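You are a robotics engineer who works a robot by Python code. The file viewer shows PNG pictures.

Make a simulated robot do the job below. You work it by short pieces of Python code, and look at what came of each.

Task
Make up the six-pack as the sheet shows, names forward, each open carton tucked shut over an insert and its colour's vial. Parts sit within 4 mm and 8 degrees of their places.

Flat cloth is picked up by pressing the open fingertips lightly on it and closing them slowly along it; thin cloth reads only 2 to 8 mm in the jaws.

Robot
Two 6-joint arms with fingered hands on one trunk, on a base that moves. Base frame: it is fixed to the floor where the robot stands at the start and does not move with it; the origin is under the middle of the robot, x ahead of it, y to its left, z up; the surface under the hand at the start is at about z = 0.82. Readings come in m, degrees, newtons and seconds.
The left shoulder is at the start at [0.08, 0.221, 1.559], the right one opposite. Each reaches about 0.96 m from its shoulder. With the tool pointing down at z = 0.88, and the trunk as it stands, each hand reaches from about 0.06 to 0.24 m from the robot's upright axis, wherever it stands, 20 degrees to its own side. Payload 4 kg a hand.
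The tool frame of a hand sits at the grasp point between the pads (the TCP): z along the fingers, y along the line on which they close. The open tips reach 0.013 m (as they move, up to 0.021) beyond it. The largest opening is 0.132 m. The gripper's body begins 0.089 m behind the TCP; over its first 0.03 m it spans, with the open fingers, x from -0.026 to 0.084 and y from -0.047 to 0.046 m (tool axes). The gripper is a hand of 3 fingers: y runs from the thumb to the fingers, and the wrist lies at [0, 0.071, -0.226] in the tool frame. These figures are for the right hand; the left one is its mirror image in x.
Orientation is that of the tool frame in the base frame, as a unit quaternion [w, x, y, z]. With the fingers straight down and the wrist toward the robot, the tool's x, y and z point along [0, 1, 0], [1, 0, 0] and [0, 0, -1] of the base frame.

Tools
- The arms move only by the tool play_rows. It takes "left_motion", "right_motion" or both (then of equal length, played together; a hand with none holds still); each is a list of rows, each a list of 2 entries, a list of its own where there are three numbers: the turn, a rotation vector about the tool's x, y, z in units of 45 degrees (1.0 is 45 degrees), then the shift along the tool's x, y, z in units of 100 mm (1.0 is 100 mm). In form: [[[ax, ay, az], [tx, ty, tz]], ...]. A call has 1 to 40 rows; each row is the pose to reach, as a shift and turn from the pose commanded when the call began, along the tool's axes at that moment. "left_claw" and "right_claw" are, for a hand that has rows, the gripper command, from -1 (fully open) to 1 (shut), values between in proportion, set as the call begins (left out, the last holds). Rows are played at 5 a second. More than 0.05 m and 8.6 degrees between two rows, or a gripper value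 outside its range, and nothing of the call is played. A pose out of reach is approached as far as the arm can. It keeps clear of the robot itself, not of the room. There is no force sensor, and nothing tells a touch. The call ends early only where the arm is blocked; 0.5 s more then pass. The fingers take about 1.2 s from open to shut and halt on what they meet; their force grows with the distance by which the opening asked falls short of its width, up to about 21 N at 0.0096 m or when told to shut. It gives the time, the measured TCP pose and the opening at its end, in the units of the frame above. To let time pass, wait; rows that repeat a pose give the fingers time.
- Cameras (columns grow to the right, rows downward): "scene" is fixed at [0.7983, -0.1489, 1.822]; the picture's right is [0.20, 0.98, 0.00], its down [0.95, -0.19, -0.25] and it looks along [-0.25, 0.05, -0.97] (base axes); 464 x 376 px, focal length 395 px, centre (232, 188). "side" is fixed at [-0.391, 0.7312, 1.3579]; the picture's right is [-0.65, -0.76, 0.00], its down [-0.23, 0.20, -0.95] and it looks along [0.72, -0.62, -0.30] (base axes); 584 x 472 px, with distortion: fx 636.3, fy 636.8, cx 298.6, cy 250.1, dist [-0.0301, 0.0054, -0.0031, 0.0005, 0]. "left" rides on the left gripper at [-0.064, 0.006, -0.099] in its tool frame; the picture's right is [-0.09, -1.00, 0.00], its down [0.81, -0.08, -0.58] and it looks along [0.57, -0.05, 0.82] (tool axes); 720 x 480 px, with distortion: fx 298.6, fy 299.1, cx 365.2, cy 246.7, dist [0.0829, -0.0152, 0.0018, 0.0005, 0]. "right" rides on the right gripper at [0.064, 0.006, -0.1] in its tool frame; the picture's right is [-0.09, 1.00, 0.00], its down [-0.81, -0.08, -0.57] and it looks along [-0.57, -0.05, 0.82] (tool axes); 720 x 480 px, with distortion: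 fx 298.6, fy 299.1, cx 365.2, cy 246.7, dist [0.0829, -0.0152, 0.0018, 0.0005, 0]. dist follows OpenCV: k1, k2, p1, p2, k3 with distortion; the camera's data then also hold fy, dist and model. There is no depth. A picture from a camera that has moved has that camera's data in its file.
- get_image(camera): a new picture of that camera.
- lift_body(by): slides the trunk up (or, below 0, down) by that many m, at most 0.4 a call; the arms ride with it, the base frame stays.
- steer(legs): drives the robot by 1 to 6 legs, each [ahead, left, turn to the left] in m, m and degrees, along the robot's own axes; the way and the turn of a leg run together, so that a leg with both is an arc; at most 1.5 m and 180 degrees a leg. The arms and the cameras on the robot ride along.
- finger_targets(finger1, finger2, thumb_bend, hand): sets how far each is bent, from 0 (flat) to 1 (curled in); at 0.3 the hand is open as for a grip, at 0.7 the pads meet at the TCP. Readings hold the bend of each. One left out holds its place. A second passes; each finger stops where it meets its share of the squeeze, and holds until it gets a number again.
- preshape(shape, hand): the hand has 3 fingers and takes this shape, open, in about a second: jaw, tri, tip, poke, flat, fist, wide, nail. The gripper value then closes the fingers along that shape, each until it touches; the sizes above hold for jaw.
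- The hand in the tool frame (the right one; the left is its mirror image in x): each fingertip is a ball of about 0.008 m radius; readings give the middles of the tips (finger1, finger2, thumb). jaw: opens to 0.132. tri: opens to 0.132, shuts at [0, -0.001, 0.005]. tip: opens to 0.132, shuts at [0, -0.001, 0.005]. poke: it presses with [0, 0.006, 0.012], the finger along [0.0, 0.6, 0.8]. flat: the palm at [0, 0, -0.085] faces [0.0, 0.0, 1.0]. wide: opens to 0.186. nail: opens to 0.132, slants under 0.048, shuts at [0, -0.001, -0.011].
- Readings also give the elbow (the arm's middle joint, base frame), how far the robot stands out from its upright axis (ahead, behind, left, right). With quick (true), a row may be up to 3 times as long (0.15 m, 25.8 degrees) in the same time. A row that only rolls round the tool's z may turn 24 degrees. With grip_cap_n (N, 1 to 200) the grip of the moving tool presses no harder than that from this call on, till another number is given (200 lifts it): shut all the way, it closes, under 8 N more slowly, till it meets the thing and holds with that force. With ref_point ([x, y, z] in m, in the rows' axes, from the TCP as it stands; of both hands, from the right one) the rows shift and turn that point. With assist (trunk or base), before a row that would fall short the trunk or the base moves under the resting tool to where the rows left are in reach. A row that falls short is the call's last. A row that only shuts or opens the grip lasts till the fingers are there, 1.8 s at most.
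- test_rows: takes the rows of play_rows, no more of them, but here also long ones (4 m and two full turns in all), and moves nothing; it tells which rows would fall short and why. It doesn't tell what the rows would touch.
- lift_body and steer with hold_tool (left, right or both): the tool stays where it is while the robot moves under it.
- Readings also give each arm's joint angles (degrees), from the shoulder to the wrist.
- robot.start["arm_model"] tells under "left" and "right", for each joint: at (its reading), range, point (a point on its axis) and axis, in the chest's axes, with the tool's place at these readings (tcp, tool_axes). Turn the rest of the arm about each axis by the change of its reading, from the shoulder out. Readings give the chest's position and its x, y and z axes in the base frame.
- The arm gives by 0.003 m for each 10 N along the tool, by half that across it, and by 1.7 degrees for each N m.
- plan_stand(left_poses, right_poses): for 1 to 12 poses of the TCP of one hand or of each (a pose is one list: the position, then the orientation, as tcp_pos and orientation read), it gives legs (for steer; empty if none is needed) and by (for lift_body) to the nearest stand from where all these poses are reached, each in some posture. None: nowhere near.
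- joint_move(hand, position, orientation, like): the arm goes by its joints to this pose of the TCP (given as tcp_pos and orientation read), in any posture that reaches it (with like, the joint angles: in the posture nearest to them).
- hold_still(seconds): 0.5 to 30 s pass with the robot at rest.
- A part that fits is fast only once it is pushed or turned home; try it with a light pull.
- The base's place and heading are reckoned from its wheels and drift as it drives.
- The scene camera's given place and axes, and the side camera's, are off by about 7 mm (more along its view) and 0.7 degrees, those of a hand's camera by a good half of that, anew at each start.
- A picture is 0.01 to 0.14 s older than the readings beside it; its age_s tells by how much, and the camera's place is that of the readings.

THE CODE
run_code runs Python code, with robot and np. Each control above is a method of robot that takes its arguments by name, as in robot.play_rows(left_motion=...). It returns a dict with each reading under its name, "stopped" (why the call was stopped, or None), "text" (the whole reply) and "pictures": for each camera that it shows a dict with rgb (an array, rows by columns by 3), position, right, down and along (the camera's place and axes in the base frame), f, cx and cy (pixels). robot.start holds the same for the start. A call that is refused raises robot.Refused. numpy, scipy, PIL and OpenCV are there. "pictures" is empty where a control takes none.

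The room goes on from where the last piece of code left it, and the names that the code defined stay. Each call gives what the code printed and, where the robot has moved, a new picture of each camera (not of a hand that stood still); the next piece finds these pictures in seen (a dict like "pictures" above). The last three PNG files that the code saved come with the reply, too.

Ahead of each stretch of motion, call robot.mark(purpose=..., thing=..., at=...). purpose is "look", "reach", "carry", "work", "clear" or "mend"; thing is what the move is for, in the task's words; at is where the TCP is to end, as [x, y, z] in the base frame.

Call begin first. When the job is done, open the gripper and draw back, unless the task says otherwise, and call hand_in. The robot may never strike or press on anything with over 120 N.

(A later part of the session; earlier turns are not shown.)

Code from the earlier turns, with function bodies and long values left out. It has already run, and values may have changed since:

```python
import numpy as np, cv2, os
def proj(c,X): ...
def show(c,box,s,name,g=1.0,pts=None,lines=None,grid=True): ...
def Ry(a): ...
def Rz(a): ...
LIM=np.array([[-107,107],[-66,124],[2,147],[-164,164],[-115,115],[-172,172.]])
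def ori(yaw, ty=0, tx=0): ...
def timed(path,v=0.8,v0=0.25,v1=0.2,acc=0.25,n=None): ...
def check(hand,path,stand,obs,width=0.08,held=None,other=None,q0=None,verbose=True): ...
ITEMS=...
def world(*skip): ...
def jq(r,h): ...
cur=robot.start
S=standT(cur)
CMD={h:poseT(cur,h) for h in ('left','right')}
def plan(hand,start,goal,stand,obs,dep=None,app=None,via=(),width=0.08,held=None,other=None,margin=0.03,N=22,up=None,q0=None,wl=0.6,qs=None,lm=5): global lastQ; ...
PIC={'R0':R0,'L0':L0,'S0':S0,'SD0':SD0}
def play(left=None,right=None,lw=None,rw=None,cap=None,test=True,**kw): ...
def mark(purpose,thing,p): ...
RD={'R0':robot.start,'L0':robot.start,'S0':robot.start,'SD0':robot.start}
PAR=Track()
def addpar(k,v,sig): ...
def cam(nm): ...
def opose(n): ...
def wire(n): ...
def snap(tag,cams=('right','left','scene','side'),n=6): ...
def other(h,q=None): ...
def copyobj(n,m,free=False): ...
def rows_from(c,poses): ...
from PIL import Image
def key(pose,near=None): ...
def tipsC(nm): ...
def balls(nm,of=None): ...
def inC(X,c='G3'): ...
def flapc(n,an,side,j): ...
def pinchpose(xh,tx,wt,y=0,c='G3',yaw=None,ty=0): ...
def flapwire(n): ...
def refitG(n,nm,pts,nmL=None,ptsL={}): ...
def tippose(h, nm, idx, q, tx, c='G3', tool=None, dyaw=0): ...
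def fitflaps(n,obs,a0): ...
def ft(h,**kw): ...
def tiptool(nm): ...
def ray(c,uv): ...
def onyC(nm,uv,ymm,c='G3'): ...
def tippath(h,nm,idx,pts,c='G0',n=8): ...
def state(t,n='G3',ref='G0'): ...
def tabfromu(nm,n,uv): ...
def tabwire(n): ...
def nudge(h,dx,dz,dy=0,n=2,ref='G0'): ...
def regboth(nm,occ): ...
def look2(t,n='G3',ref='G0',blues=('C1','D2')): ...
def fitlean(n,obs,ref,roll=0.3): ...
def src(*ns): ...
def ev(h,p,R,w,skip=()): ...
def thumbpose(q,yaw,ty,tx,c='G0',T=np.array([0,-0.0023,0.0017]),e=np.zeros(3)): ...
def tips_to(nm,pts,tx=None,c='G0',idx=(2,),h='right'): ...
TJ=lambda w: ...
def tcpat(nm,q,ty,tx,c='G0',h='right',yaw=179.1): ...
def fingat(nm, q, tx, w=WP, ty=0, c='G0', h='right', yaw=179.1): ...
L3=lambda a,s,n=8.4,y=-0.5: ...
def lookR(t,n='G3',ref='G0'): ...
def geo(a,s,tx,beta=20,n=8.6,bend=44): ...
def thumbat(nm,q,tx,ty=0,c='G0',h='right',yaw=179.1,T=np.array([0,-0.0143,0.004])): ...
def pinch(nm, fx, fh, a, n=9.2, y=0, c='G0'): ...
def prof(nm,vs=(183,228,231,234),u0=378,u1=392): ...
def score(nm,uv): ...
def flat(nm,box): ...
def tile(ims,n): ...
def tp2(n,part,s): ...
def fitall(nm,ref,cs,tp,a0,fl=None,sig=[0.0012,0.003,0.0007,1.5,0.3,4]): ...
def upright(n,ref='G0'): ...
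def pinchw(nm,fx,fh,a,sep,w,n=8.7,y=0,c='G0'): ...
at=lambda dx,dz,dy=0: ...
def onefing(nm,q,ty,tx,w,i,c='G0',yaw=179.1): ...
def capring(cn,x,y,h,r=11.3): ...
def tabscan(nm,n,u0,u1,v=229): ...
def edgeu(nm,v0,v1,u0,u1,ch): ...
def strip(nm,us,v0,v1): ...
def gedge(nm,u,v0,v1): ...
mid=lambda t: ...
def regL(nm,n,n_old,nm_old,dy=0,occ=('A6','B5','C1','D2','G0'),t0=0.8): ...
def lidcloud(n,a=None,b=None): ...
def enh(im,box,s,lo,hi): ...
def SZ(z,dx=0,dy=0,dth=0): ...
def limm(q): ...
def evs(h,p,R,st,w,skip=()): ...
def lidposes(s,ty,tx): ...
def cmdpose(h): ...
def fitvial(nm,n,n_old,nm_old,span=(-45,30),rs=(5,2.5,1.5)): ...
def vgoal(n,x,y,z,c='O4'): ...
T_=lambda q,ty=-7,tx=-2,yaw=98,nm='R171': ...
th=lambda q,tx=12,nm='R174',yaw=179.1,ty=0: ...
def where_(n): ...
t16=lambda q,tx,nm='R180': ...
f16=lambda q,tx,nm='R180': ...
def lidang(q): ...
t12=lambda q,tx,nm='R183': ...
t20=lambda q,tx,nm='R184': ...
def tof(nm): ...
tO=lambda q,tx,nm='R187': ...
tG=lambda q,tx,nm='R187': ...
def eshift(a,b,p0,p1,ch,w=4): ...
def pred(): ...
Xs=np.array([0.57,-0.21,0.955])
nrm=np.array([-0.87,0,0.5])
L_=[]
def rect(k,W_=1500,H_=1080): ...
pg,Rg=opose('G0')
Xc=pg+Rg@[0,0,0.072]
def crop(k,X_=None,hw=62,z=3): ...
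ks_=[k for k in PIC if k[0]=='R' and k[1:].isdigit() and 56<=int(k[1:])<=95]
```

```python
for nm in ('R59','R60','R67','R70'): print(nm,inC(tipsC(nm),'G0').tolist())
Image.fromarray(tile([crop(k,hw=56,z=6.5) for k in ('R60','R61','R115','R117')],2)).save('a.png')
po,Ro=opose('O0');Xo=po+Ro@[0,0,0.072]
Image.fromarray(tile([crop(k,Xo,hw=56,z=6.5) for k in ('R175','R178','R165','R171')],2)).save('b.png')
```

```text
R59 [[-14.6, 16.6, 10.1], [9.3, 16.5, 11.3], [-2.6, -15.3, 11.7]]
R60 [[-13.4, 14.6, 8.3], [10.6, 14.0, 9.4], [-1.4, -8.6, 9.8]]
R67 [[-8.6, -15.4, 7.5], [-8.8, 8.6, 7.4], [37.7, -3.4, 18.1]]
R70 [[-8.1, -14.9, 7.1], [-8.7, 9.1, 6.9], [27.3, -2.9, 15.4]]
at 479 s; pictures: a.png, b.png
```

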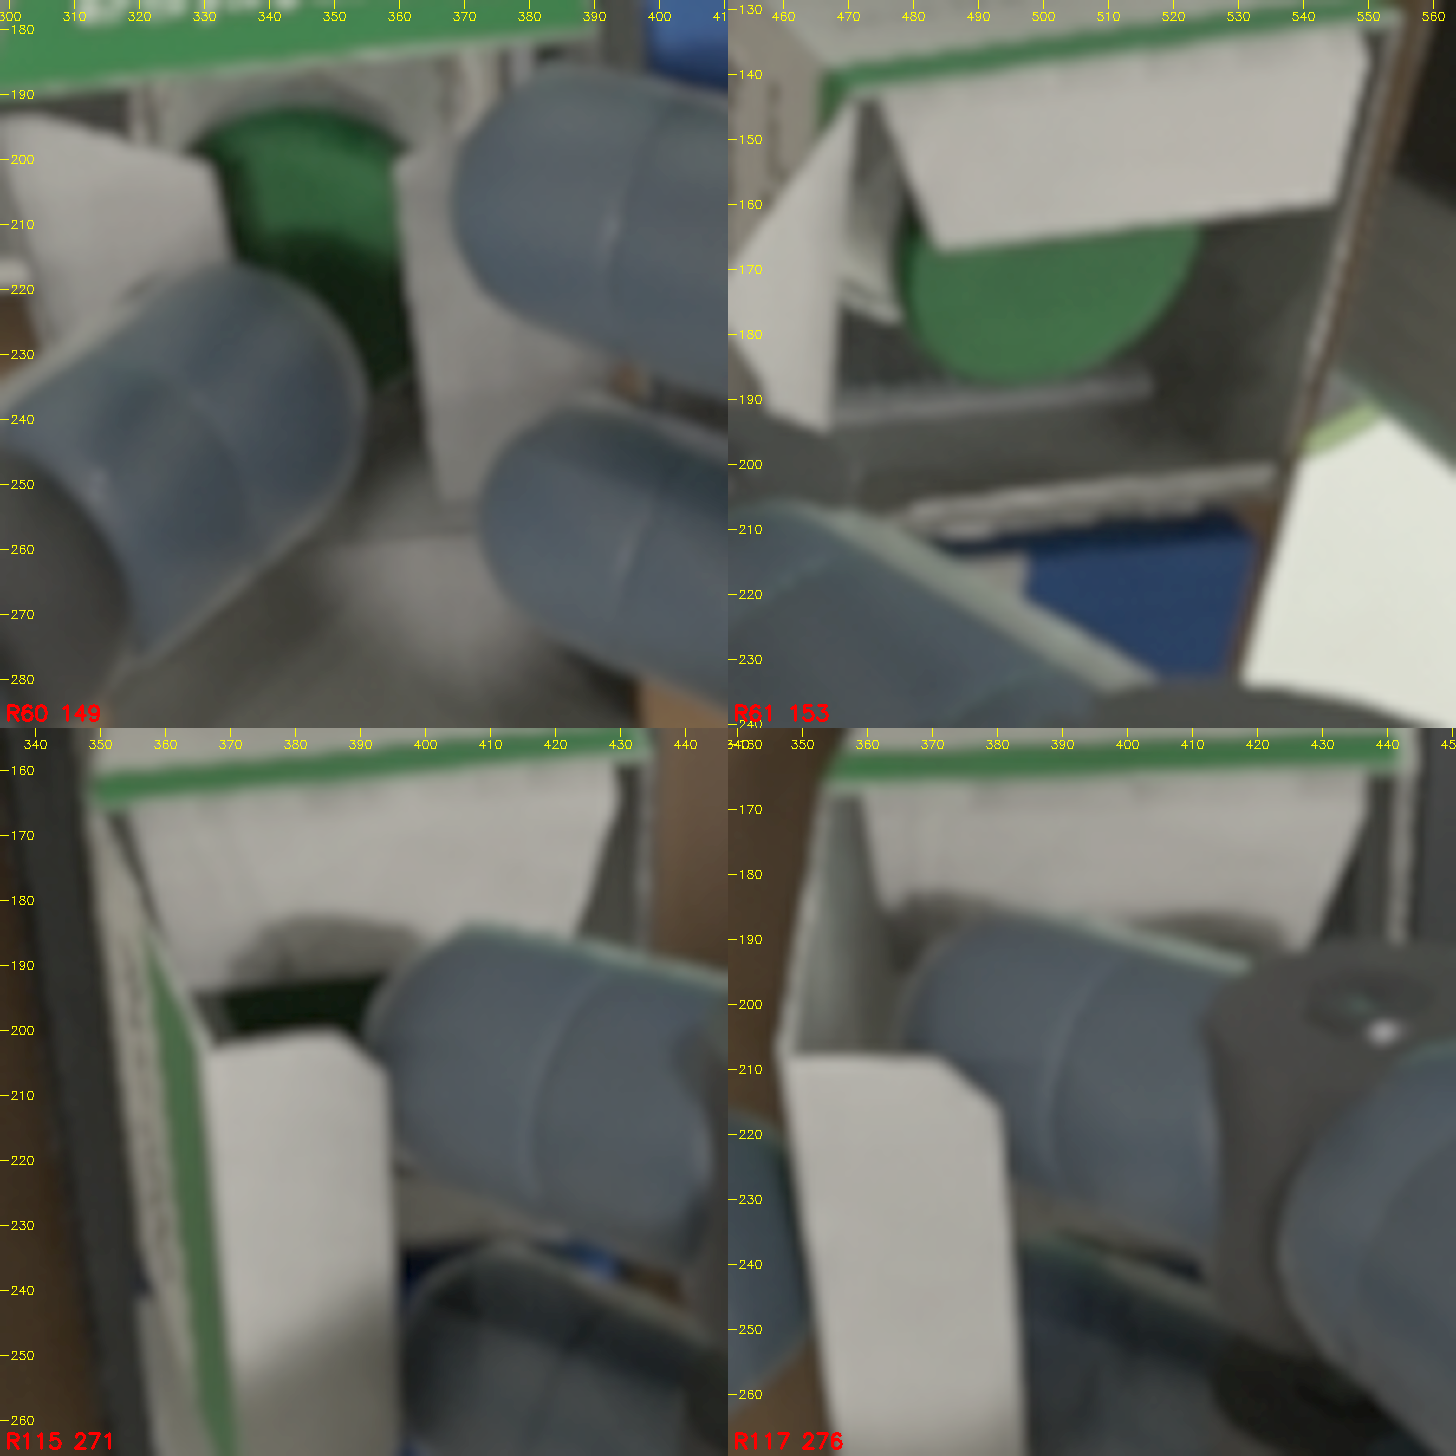

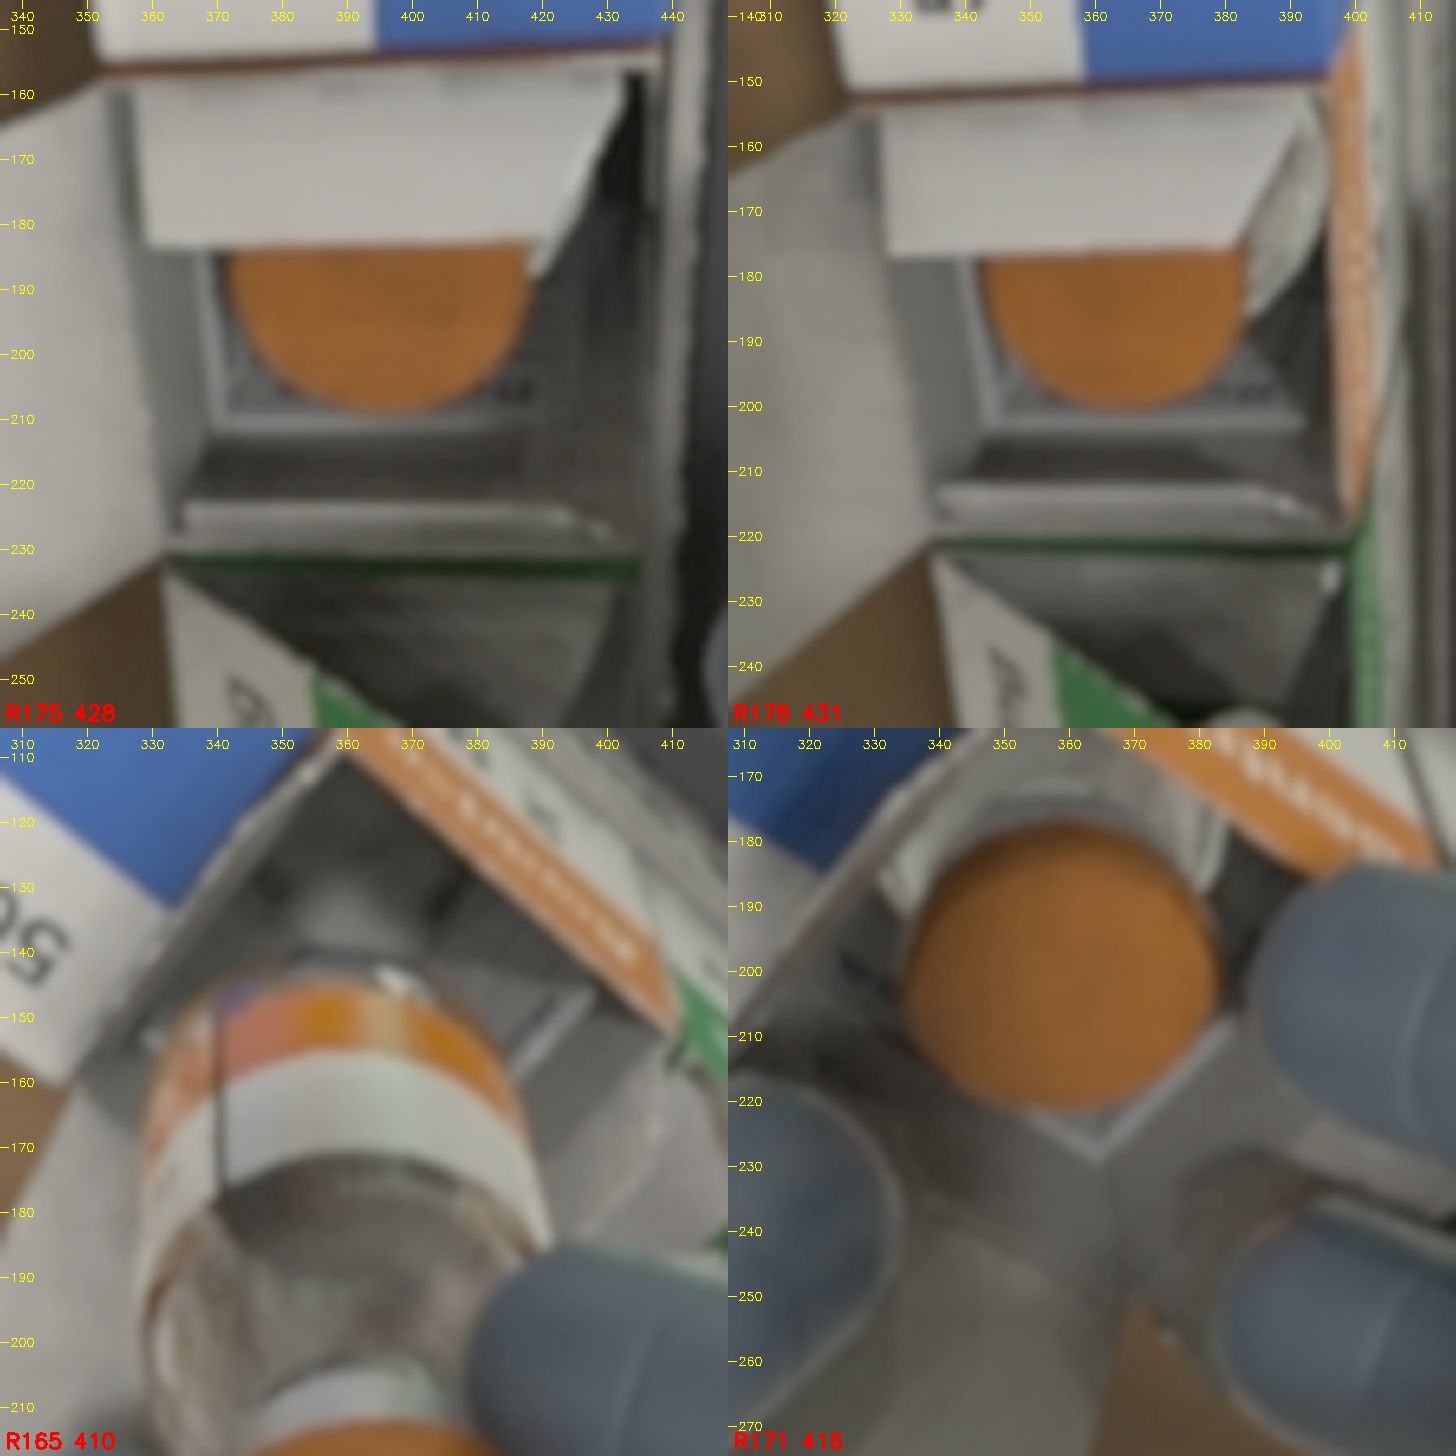

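```python
def flapov(k,ref,angs=(30,40,50,60),hw=50,z=7):
    copyobj('tmpf',ref);addpar('a_tmpf',[100,30,0,0],30);L=[]
    for a in angs:
        PAR['a_tmpf'][2:]=a;L+= [[flapc('tmpf','a_tmpf',s,-1),flapc('tmpf','a_tmpf',s,1)] for s in (-1,1)]
    p_,R_=opose(ref);uv=proj(cam(k),[p_+R_@[0,0,0.072]])[0].round().astype(int)
    a=np.ascontiguousarray(show(cam(k),(uv[0]-hw,uv[1]-hw,uv[0]+hw,uv[1]+hw),z,None,0.65,lines=wire(ref)[1:2]+L));cv2.putText(a,'%s %.0f'%(k,RD[k]['time']),(5,a.shape[0]-8),0,0.7,(255,0,0),2);return a
Image.fromarray(tile([flapov('R61','G0'),flapov('R66','G0'),flapov('R115','G0'),flapov('R176','O0')],2)).save('a.png')
Image.fromarray(tile([crop(k) for k in ('R88','R89','R90','R91','R92','R93','R94','R95','R96','R112','R113','R114','R116','R118','R126','R127')],4)).save('b.png')
```

```text
at 479 s; pictures: a.png, b.png
```

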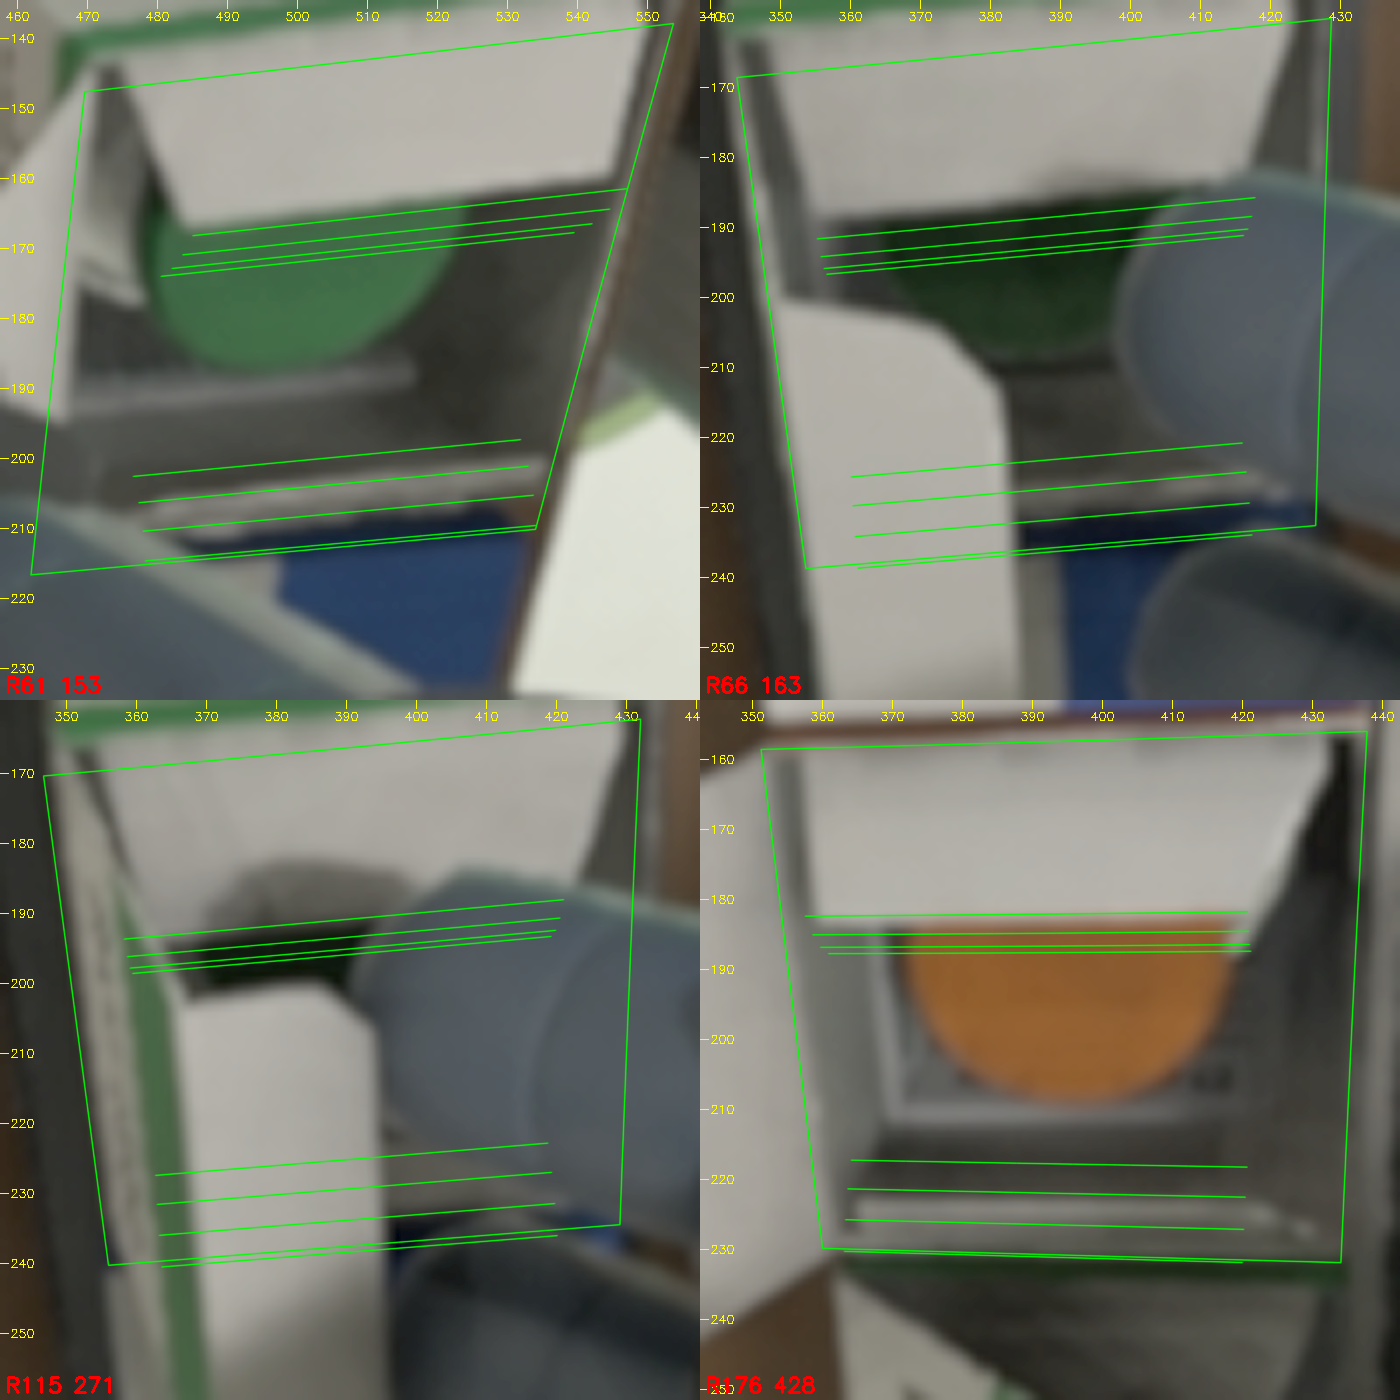

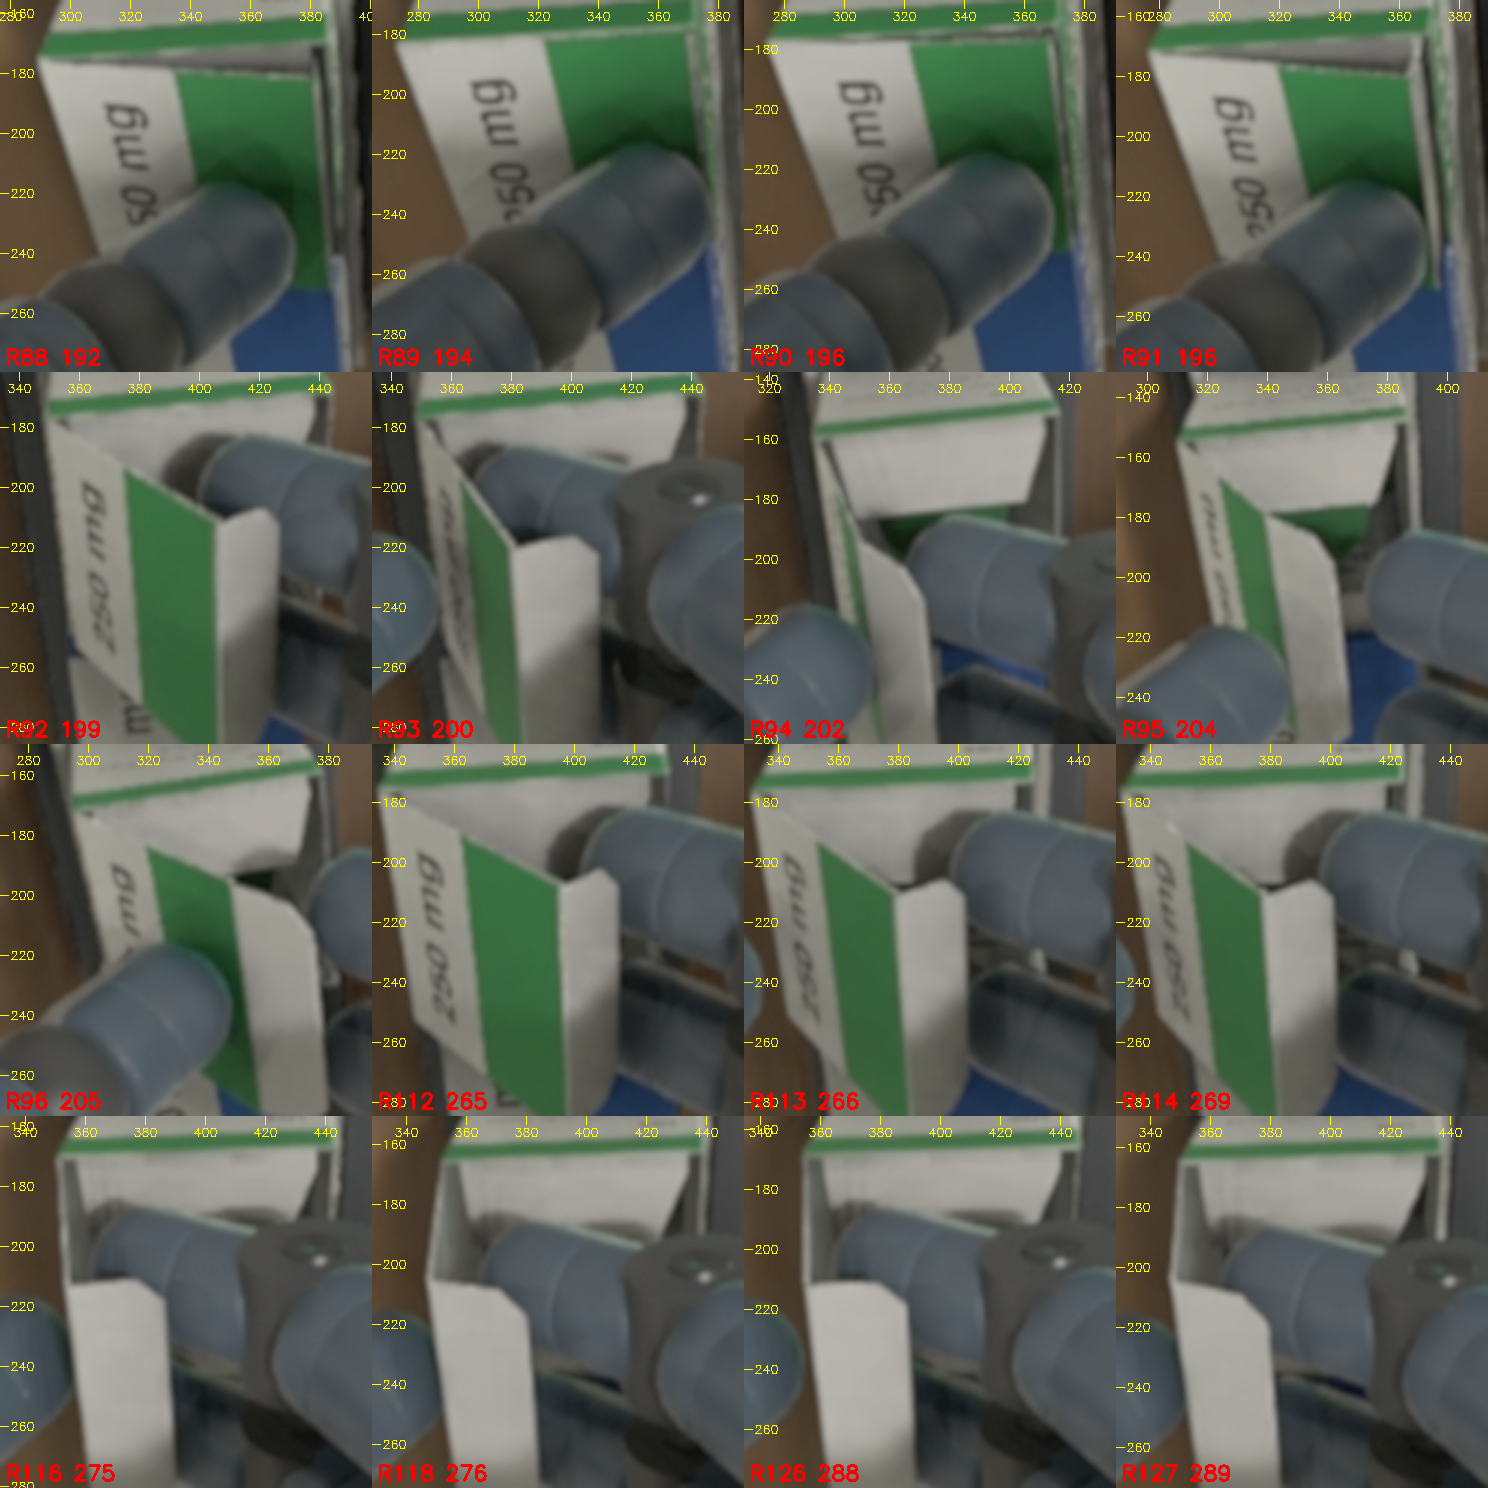

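```python
for nm in ('R94','R95','R115'): print(nm,inC(tipsC(nm),'G0').tolist(),PAR['a_f'+nm].round(1),PAR['o_f'+nm].round(4))
Image.fromarray(tile([flapov('R95','fR95',hw=46,z=8),crop('R95',hw=46,z=8),flapov('R94','fR94',hw=46,z=8),flapov('R115','fR115',hw=46,z=8)],2)).save('a.png')
```

```text
R94 [[-4.0, -13.0, 36.3], [-4.9, 11.0, 36.2], [18.4, -1.1, 37.2]] [79.6 29.7  0.   0. ] [ 0.3523 -0.3457  0.0085 -1.0017 -0.0475 -2.0086]
R95 [[-18.2, -12.8, 45.4], [-18.7, 11.2, 45.3], [10.3, -1.0, 46.3]] [64.  26.7  0.   0. ] [ 0.3522 -0.3458  0.0085 -1.0775  0.1974 -0.0645]
R115 [[-6.8, -14.2, 27.5], [-7.3, 9.8, 27.5], [34.9, -2.4, 28.4]] [ 79.9 105.1  30.   14.8] [ 0.3528 -0.3459  0.0081 -1.7624  0.2635 -1.1679]
at 479 s; pictures: a.png
```

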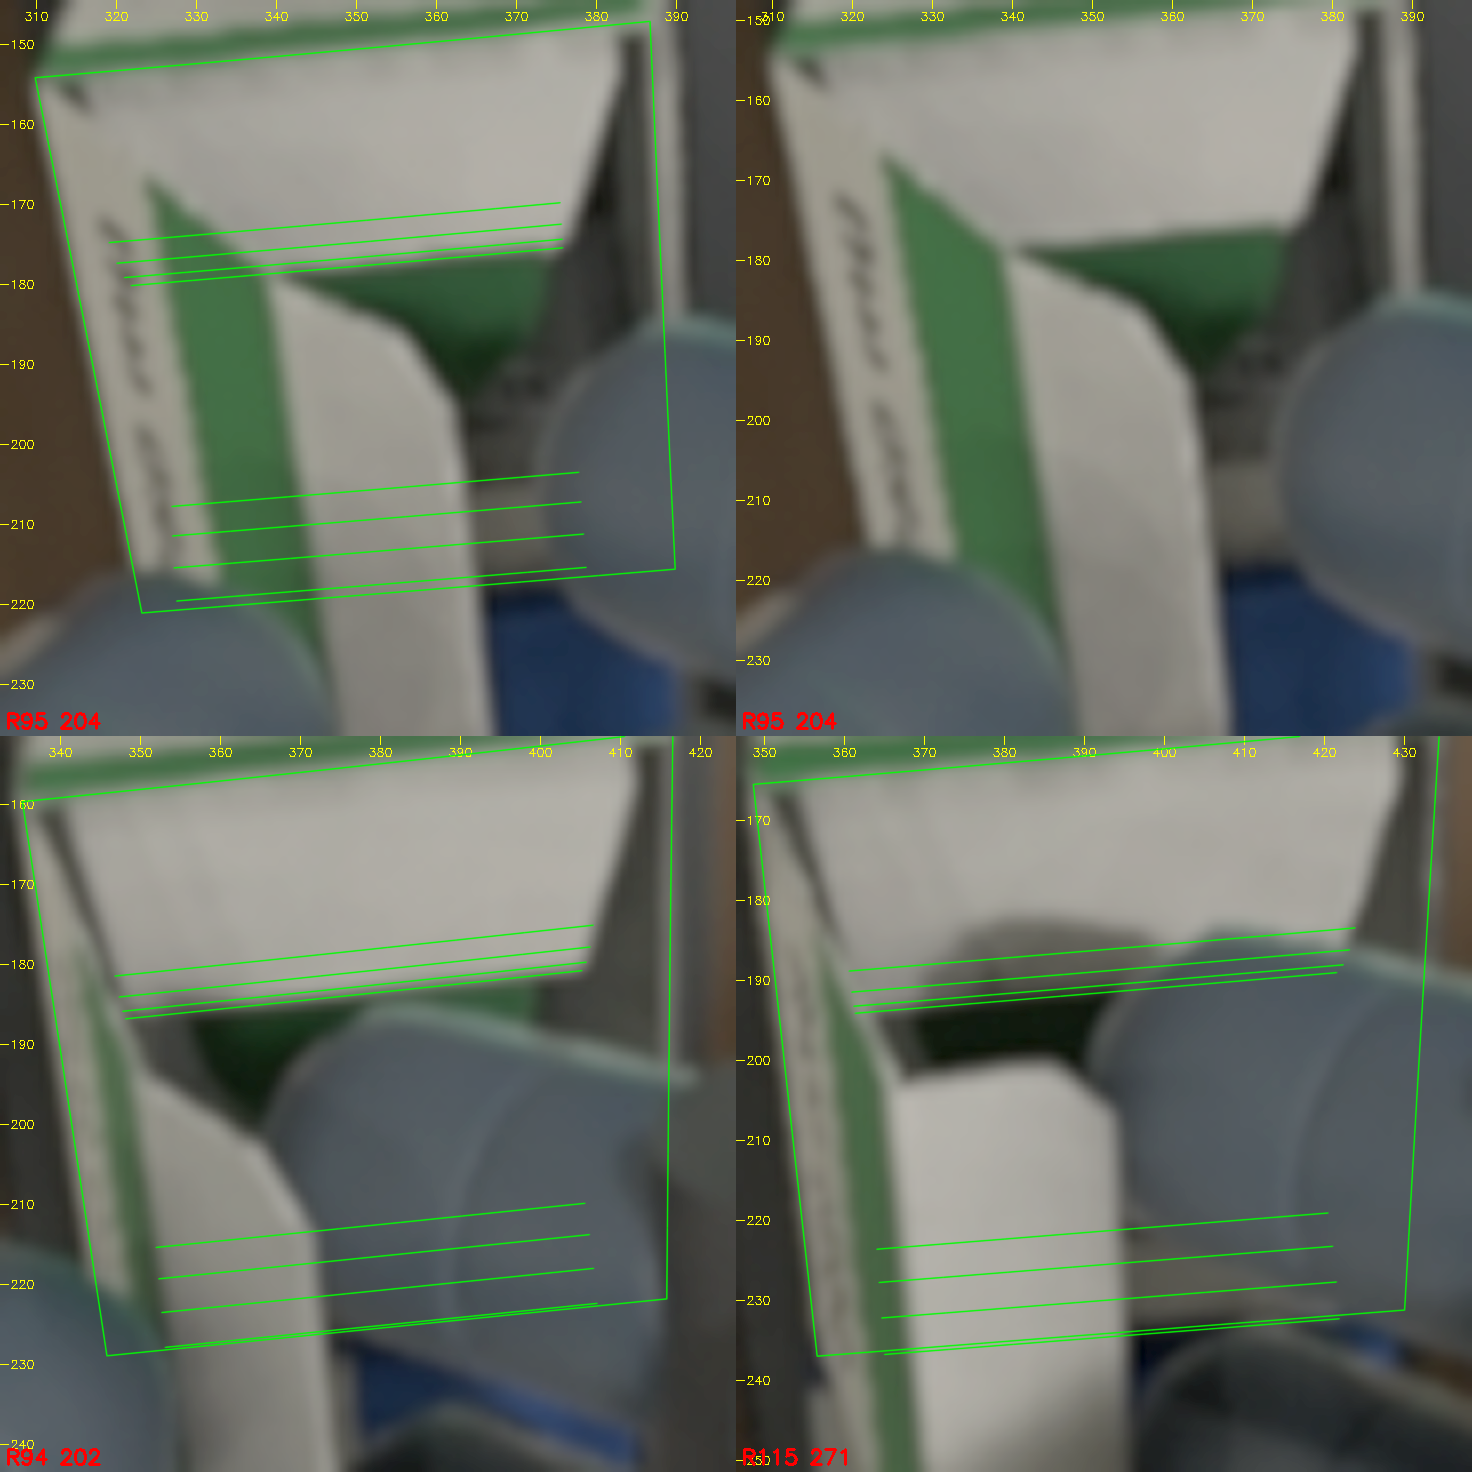

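```python
sk=('O4_body','O4_flaps','O4_lid','G3_body','G3_lid','B5','T','A6','D2','C1','jig')
def lidposes(s,ty,tx,y0=180):
    return (np.array([0.737-s*0.027,-0.329-s,0.841]),ori(y0-1.5,ty,tx)),(np.array([0.3516-s*0.016,-0.3647-s,0.892]),ori(y0-0.9,ty,tx))
for y0 in (0,180):
  best=[]
  for z in (1.458,1.43,1.40):
    st=SZ(z)
    for s in (0.03,0.05,0.07,0.09):
        for ty in ((15,22,30,38,46) if y0==0 else (-22,-30,-38)):
            for tx in ((-18,-14,-10,-5,0,5,10,14,18) if y0==0 else (0,5,10)):
                a,b=lidposes(s,ty,tx,y0)
                d,near,q=evs('right',*a,st,0.06,('lid','table','ov'))
                if q is None or limm(q)<3 or q[2]<15 or d<0.004: continue
                d2,near2,q2=evs('right',*b,st,0.06,sk)
                if q2 is None or limm(q2)<3 or d2<0.008 or abs(q[5]-q2[5])>150: continue
                best.append((round(float(min(d,d2)),3),z,s,ty,tx,q.astype(int).tolist(),q2.astype(int).tolist(),near))
  best.sort(key=lambda x:(-round(x[0],3),x[2]));print(y0,len(best))
  for o in best[:14]: print('   ',o)
  print('   at present height')
  for o in [b for b in best if b[1]>1.45][:6]: print('   ',o)
```

```text
0 0
   at present height
180 26
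    (0.027, 1.43, 0.05, -38, 10, [-20, 38, 32, 62, -29, 150], [-3, -28, 121, 50, -56, 163], {'strutR': (0.028, 19), 'wall': (0.027, 23)})
    (0.027, 1.4, 0.05, -38, 10, [-20, 34, 44, 51, -33, 164], [-3, -28, 126, 48, -59, 167], {'strutR': (0.028, 19), 'wall': (0.027, 23)})
    (0.027, 1.458, 0.07, -30, 10, [-21, 41, 24, 61, -23, 144], [-4, -28, 119, 45, -52, 159], {'sheet': (0.033, 25), 'wall': (0.027, 23)})
    (0.027, 1.43, 0.07, -30, 10, [-21, 36, 39, 45, -29, 162], [-4, -29, 123, 42, -55, 163], {'sheet': (0.03, 25), 'wall': (0.027, 23)})
    (0.023, 1.43, 0.07, -30, 5, [-20, 41, 30, 46, -32, 159], [-4, -26, 123, 39, -62, 166], {'wall': (0.023, 21)})
    (0.023, 1.4, 0.07, -38, 5, [-18, 40, 35, 53, -38, 160], [2, -24, 124, 48, -69, 167], {'wall': (0.023, 21)})
    (0.023, 1.458, 0.09, -22, 5, [-21, 46, 18, 44, -24, 153], [-6, -26, 121, 33, -57, 164], {'sheet': (0.028, 25), 'wall': (0.023, 21)})
    (0.023, 1.458, 0.09, -30, 10, [-19, 42, 22, 63, -25, 140], [1, -27, 118, 47, -56, 155], {'wall': (0.028, 23)})
    (0.023, 1.43, 0.09, -22, 5, [-21, 39, 37, 31, -33, 168], [-6, -26, 125, 31, -61, 167], {'sheet': (0.026, 25), 'wall': (0.023, 21)})
    (0.023, 1.43, 0.09, -30, 5, [-18, 42, 29, 48, -33, 157], [0, -24, 122, 42, -65, 163], {'wall': (0.023, 21)})
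    (0.023, 1.43, 0.09, -30, 10, [-19, 36, 39, 47, -30, 159], [1, -28, 123, 45, -59, 159], {'wall': (0.028, 23)})
    (0.023, 1.4, 0.09, -30, 5, [-18, 38, 42, 40, -39, 167], [0, -24, 127, 40, -69, 166], {'wall': (0.023, 21)})
    (0.023, 1.4, 0.09, -30, 10, [-19, 33, 49, 39, -36, 168], [1, -27, 128, 43, -63, 163], {'wall': (0.028, 23)})
    (0.022, 1.458, 0.09, -22, 10, [-21, 38, 33, 39, -24, 160], [-6, -29, 121, 36, -51, 160], {'sheet': (0.022, 25), 'wall': (0.028, 23)})
   at present height
    (0.027, 1.458, 0.07, -30, 10, [-21, 41, 24, 61, -23, 144], [-4, -28, 119, 45, -52, 159], {'sheet': (0.033, 25), 'wall': (0.027, 23)})
    (0.023, 1.458, 0.09, -22, 5, [-21, 46, 18, 44, -24, 153], [-6, -26, 121, 33, -57, 164], {'sheet': (0.028, 25), 'wall': (0.023, 21)})
    (0.023, 1.458, 0.09, -30, 10, [-19, 42, 22, 63, -25, 140], [1, -27, 118, 47, -56, 155], {'wall': (0.028, 23)})
    (0.022, 1.458, 0.09, -22, 10, [-21, 38, 33, 39, -24, 160], [-6, -29, 121, 36, -51, 160], {'sheet': (0.022, 25), 'wall': (0.028, 23)})
    (0.012, 1.458, 0.05, -30, 10, [-23, 41, 24, 60, -22, 146], [-9, -29, 119, 41, -48, 164], {'sheet': (0.012, 25), 'strutR': (0.028, 19), 'wall': (0.027, 23)})
    (0.008, 1.458, 0.07, -22, 5, [-23, 46, 18, 42, -23, 157], [-11, -27, 121, 30, -54, 169], {'sheet': (0.008, 25), 'wall': (0.023, 21)})
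at 479 s; pictures: none, as the robot has not moved
```

```python
for n_,r_ in (('O4','O0'),('G3','G0')):
    p_,R_=opose(r_);ITEMS[n_+'_lid']=(p_+R_@[0.003,0,0.0668+0.015],np.array([0.018,0.019,0.015]),R_)
ITEMS.pop('O4_flaps',None)
S2=SZ(S[3]-0.03)
pc,Rc_=opose('lid');print(pc)
def capgrasp(s=0.085,ty=-28,tx=6,zl=0.0122,n='lid'):
    pc,Rc_=opose(n);R=ori(PAR['o_'+n][3]+180,ty,tx);B=np.array([[0.012,0.031,0.0055],[-0.012,0.031,0.0055],[0,-0.031,0.004]])@R.T
    p=pc+Rc_@[0,-s,0]-(B[:2].mean(0)+B[2])/2;p[2]=pc[2]+zl-B[:,2].min();return (p,R),(p+B-pc)@Rc_
for s,ty,tx in ((0.085,-28,6),(0.08,-28,6),(0.085,-26,6),(0.085,-30,5)):
    gC,B_=capgrasp(s,ty,tx);print(s,ty,tx,gC[0].round(4),(B_*1000).round(1).tolist(),evs('right',*gC,S2,0.066,('lid','table')))
    rel=(Rc_.T@(gC[0]-pc),Rc_.T@gC[1]);pT=np.array([0.3516,-0.3647,0.898-0.0256])
    for al in (0,8):
        Rp=Rz(-0.9)@Ry(al);print('    place',al,evs('right',pT+Rp@rel[0]+[0,0,0.026*(al>0)],Rp@rel[1],S2,0.046,sk))
```

```text
[ 0.7369 -0.329   0.8209]
0.085 -28 6 [ 0.734  -0.4162  0.8464] [[-30.8, -93.7, 12.2], [-30.8, -72.5, 23.5], [30.8, -86.9, 24.9]] (np.float64(0.02415739263507212), {'wall': (0.024, 21)}, array([-19.,  38.,  38.,  40., -34., 164.]))
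    place 0 (np.float64(0.029566226619460984), {'col': (0.03, 37)}, array([ -2., -26., 125.,  39., -64., 164.]))
    place 8 (np.float64(0.03441209964158991), {'col': (0.034, 37)}, array([ -4., -20., 127.,  32., -75., 176.]))
0.08 -28 6 [ 0.7342 -0.4112  0.8464] [[-30.8, -88.7, 12.2], [-30.8, -67.5, 23.5], [30.8, -81.9, 24.9]] (np.float64(0.024092206875761454), {'wall': (0.024, 21)}, array([-20.,  38.,  38.,  40., -34., 165.]))
    place 0 (np.float64(0.03236618560018972), {'col': (0.032, 37)}, array([ -3., -26., 125.,  38., -63., 165.]))
    place 8 (np.float64(0.0360369547639567), {}, array([ -5., -20., 127.,  31., -75., 176.]))
0.085 -26 6 [ 0.7341 -0.4161  0.8461] [[-30.8, -94.0, 12.2], [-30.8, -72.5, 22.7], [30.8, -86.7, 24.6]] (np.float64(0.024131921043372265), {'wall': (0.024, 21)}, array([-20.,  38.,  39.,  36., -34., 166.]))
    place 0 (np.float64(0.03345350623426513), {'col': (0.033, 37)}, array([ -3., -26., 125.,  37., -63., 165.]))
    place 8 (np.float64(0.03680451039063805), {}, array([ -6., -20., 128.,  30., -75., 176.]))
0.085 -30 5 [ 0.7341 -0.4164  0.8461] [[-30.8, -93.7, 12.2], [-30.8, -72.9, 24.2], [30.8, -86.7, 24.2]] (np.float64(0.023087785452601664), {'wall': (0.023, 21)}, array([-19.,  40.,  34.,  45., -35., 161.]))
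    place 0 (np.float64(0.026371180989471305), {'col': (0.026, 37)}, array([ -0., -25., 124.,  41., -66., 164.]))
    place 8 (np.float64(0.03310498933503253), {'col': (0.033, 37)}, array([ -3., -19., 126.,  34., -77., 175.]))
at 479 s; pictures: none, as the robot has not moved
```

```python
gC,B_=capgrasp(0.082,-28,5.5);rel=(Rc_.T@(gC[0]-pc),Rc_.T@gC[1])
for z in (1.48,1.50,1.53):
    for al in (0,8):
        Rp=Rz(-0.9)@Ry(al);print(z,'place',al,evs('right',pT+Rp@rel[0]+[0,0,0.026*(al>0)],Rp@rel[1],SZ(z),0.046,sk))
preC=(gC[0]+[-0.003,-0.018,0.042],gC[1]);hiC=(preC[0]+[0,0,0.03],gC[1])
print(evs('right',*hiC,S,0.066))
W=world()
pth=plan('right',CMD['right'],hiC,S,W,dep=[0.003,0,0.04],app=[-0.006,-0.02,0.02],width=0.066,other=other('right'),margin=0.04,N=36,q0=jq(cur,'right'))
Q=check('right',pth,S,W,0.066,other=other('right'),q0=jq(cur,'right'))
for g,q in zip(pth[::3],range(99)): print(np.round(key(g,0),3))
print(Q[::5].round(0))
```

```text
1.48 place 0 (np.float64(0.03128231630241912), {'col': (0.031, 37)}, array([ -2., -25., 116.,  42., -57., 159.]))
1.48 place 8 (np.float64(0.0352176380685868), {}, array([ -5., -21., 119.,  33., -68., 171.]))
1.5 place 0 (np.float64(0.03117910826045922), {'col': (0.031, 37)}, array([ -2., -25., 112.,  43., -55., 156.]))
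1.5 place 8 (np.float64(0.03521424496682346), {}, array([ -5., -21., 116.,  34., -65., 169.]))
1.53 place 0 (np.float64(0.030942644778615136), {'col': (0.031, 37)}, array([ -2., -24., 107.,  46., -51., 152.]))
1.53 place 8 (np.float64(0.03532227079264601), {}, array([ -5., -21., 110.,  35., -61., 166.]))
(np.float64(0.026317795213575954), {'wall': (0.026, 21)}, array([-18.,  35.,  51.,  34., -43., 171.]))
right len 44.5 qmin [ -63.  -29.   51.  -36. -110. -137.] qmax [-11.  35. 135.  43. -43. 171.] near {'wall': (0.026, 59, 21), 'D2': (0.024, 0, 24), 'G3_body': (0.015, 0, 24), 'G3_lid': (-0.014, 0, 24), 'O4_body': (0.023, 0, 24), 'O4_lid': (0.012, 0, 24)}
[  0.322  -0.345   0.916 179.1     0.     12.   ]
[  0.331  -0.349   0.968 174.349  -2.284  11.76 ]
[  0.359  -0.37    0.984 148.943 -13.384   7.667]
[  0.392  -0.395   0.982 117.192 -22.468  -2.569]
[  0.425  -0.42    0.968  82.464 -24.883 -16.716]
[  0.458  -0.446   0.951  48.52  -19.599 -29.467]
[  0.492  -0.472   0.934  17.68   -8.847 -36.425]
[  0.526  -0.495   0.922 -11.405   3.607 -35.636]
[  0.558  -0.516   0.922 -41.637  12.682 -25.763]
[  0.592  -0.53    0.928 -73.556  14.14  -11.458]
[   0.626   -0.522    0.935 -104.535    7.591    1.009]
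[   0.661   -0.5      0.942 -133.219   -4.351    8.173]
[   0.697   -0.476    0.946 -160.437  -18.144    9.088]
[  0.725  -0.451   0.938 178.453 -28.      5.5  ]
[[ -63.  -29.  127.  -36.  -60. -132.]
 [ -55.  -24.  135.  -35.  -75. -122.]
 [ -46.  -19.  133.  -35.  -86. -100.]
 [ -38.  -14.  127.  -32.  -95.  -76.]
 [ -32.   -9.  120.  -24. -104.  -51.]
 [ -26.   -4.  113.  -12. -109.  -23.]
 [ -21.    2.  104.    3. -110.    6.]
 [ -16.   10.   95.   18. -109.   35.]
 [ -12.   18.   85.   32. -104.   64.]
 [ -11.   25.   75.   40.  -91.   92.]
 [ -12.   29.   68.   43.  -75.  120.]
 [ -13.   32.   62.   40.  -59.  150.]]
at 479 s; pictures: none, as the robot has not moved
```

```python
for s,ty,tx in ((0.082,-28,5.5),(0.085,-25,6.5),(0.085,-26,7),(0.09,-24,6)):
    g,B_=capgrasp(s,ty,tx,0.012);print(s,ty,tx,(B_[:,2]*1000).round(1),evs('right',*g,S,0.066,('lid','table')),evs('right',g[0]+[-0.003,-0.012,0.036],g[1],S,0.066)[2])
gC,B_=capgrasp(0.085,-26,6.5,0.012)
preC=(gC[0]+[-0.003,-0.012,0.036],gC[1])
LIM0=LIM.copy();LIM[4,0]=-100
pth=plan('right',CMD['right'],preC,S,W,dep=[0.003,0,0.04],app=[-0.006,-0.02,0.02],width=0.066,other=other('right'),margin=0.045,N=36,q0=jq(cur,'right'))
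LIM[:]=LIM0
Q=check('right',pth,S,W,0.066,other=other('right'),q0=jq(cur,'right'))
for g in pth[::3]: print(np.round(key(g,0),3))
print(Q[::5].round(0))
print(robot.test_rows(right_motion=rows_from(CMD['right'],pth[1:-1:2]+[preC,gC,(gC[0]+[0.004,0,-0.003],gC[1])]))['text'])
```

```text
0.082 -28 5.5 [12.  23.3 24.2] (-1, None, None) [-18.  37.  40.  39. -37. 165.]
0.085 -25 6.5 [12.  22.1 24.8] (np.float64(0.02461532111288801), {'sheet': (0.033, 25), 'wall': (0.025, 23)}, array([-20.,  42.,  26.,  45., -27., 156.])) [-19.  36.  44.  34. -36. 168.]
0.085 -26 7 [12.  22.5 25.4] (np.float64(0.02488675947559314), {'wall': (0.025, 23)}, array([-20.,  42.,  26.,  47., -27., 154.])) [-19.  36.  44.  36. -36. 167.]
0.09 -24 6 [12.  21.8 24.2] (np.float64(0.024171197787115725), {'wall': (0.024, 21)}, array([-20.,  43.,  25.,  43., -27., 156.])) [-19.  36.  43.  33. -37. 168.]
right len 44.7 qmin [ -63.  -29.   43.  -36.  -95. -137.] qmax [-12.  36. 136.  39. -36. 167.] near {'wall': (0.027, 59, 23), 'lid': (0.02, 59, 14), 'D2': (0.024, 0, 24), 'G3_body': (0.015, 0, 24), 'G3_lid': (-0.014, 0, 24), 'O4_body': (0.023, 0, 24), 'O4_lid': (0.012, 0, 24)}
[  0.322  -0.345   0.916 179.1     0.     12.   ]
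[  0.33   -0.349   0.969 174.541  -2.716  11.683]
[  0.357  -0.369   0.988 149.907 -15.919   6.676]
[  0.39   -0.394   0.985 117.927 -26.708  -5.934]
[  0.424  -0.421   0.97   81.788 -29.221 -23.734]
[  0.459  -0.447   0.95   47.167 -22.161 -39.391]
[  0.493  -0.474   0.931  17.162  -8.661 -47.554]
[  0.529  -0.5     0.915 -10.669   6.816 -46.815]
[  0.564  -0.524   0.908 -40.682  18.924 -35.86 ]
[  0.599  -0.539   0.908 -74.161  22.264 -18.322]
[   0.633   -0.527    0.909 -106.806   15.573   -2.213]
[   0.666   -0.502    0.912 -135.559    1.988    7.363]
[   0.699   -0.475    0.912 -161.59   -14.143    9.603]
[  0.725  -0.448   0.902 178.453 -26.      6.5  ]
[[ -63.  -29.  127.  -36.  -60. -132.]
 [ -53.  -25.  136.  -32.  -73. -123.]
 [ -42.  -22.  134.  -29.  -80. -101.]
 [ -34.  -18.  129.  -25.  -86.  -77.]
 [ -27.  -15.  123.  -17.  -92.  -51.]
 [ -22.  -10.  115.   -7.  -95.  -24.]
 [ -19.   -4.  107.    5.  -95.    4.]
 [ -16.    4.   98.   17.  -95.   32.]
 [ -13.   13.   88.   29.  -91.   60.]
 [ -13.   20.   77.   36.  -81.   89.]
 [ -14.   26.   68.   39.  -67.  117.]
 [ -15.   31.   59.   38.  -52.  147.]]
right hand would fall short: row 19, 22, 23 (row 19: the arm is stretched; short by 0.02 m and 138.0 degrees; the last pose is in reach with the trunk moved by -0.15 m; with assist the robot looks for a place from which the rows are in reach)
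right fingertips at the last pose, as now bent (base frame): [[0.83, -0.094, 0.831], [0.822, -0.074, 0.842], [0.861, -0.073, 0.842]]
at 479 s; pictures: scene, side
```

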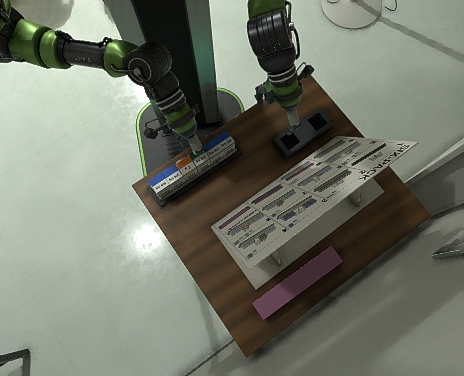

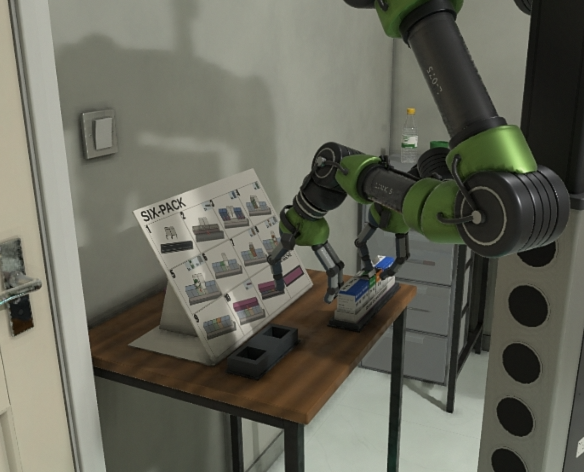

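```python
gC,B_=capgrasp(0.085,-28,5.5,0.012)
preC=(gC[0]+[-0.001,-0.003,0.036],gC[1]);print(evs('right',*preC,S,0.066))
LIM[4,0]=-102
pth=plan('right',CMD['right'],preC,S,W,dep=[0.003,0,0.04],app=[-0.008,-0.025,0.02],width=0.066,other=other('right'),margin=0.05,N=36,q0=jq(cur,'right'))
LIM[:]=LIM0
Q=check('right',pth,S,W,0.066,other=other('right'),q0=jq(cur,'right'))
tp=timed(pth,v=0.97,v0=0.15,v1=0.2,acc=0.2);print(len(tp))
i=int(np.argmin([abs(key(g,0)[3]) for g in tp]));print(i,np.round(key(tp[i],0),3))
for seg,c0 in ((tp[:i+1],CMD['right']),):
    print(robot.test_rows(right_motion=rows_from(c0,seg))['text'])
assert Q[:,5].max()<169 and limm(Q[-1])>3
mark('reach','pink lid',gC[0])
play(right=tp[:i+1],rw=None)
play(right=tp[i+1:],rw=0.066)
snap(194)
show(cam('R194'),(180,60,560,400),2.8,'a.png',0.7,lines=wire('lid')+balls('R194'))
```

```text
(np.float64(0.01870216073713416), {'wall': (0.025, 21), 'lid': (0.019, 14)}, array([-19.,  38.,  39.,  39., -36., 165.]))
right len 45.4 qmin [ -63.  -29.   39.  -36.  -97. -137.] qmax [-15.  38. 137.  43. -36. 167.] near {'wall': (0.025, 59, 21), 'lid': (0.019, 59, 14), 'D2': (0.024, 0, 24), 'G3_body': (0.015, 0, 24), 'G3_lid': (-0.014, 0, 24), 'O4_body': (0.023, 0, 24), 'O4_lid': (0.012, 0, 24)}
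52
26 [  0.561  -0.39    1.101   0.307  34.362 -62.205]
every row is in reach
right fingertips at the last pose, as now bent (base frame): [[0.683, -0.121, 1.119], [0.691, -0.139, 1.105], [0.662, -0.121, 1.086]]
t 485.4 stopped None stand [  0.0668  -0.2351 -23.8      1.4585]
  left [ 0.3903 -0.1342  0.9348] err mm [ 1.4  1.1 -0.9] deg [-0.   -0.02  0.06] w 0.0841 q [  -8.5  -45.   140.5  -20.8  -60.7 -143. ]
  right [ 0.5622 -0.3891  1.1021] err mm [0.9 0.7 1.5] deg [ 0.32  0.06 -0.13] w 0.0197 q [-21.7   0.4 123.   33.2 -97.2  16.6]
t 490.9 stopped None stand [  0.0668  -0.2351 -23.8      1.458 ]
  left [ 0.3907 -0.134   0.9347] err mm [ 1.8  1.3 -1. ] deg [-0.06  0.07  0.06] w 0.0841 q [  -8.6  -45.1  140.6  -20.9  -60.6 -142.9]
  right [ 0.7339 -0.417   0.8809] err mm [ 0.8  2.2 -1. ] deg [ 0.31  0.27 -0.21] w 0.0655 q [-19.5  39.6  36.6  40.2 -34.6 164.2]
at 491 s; pictures: scene, right, side, a.png
```

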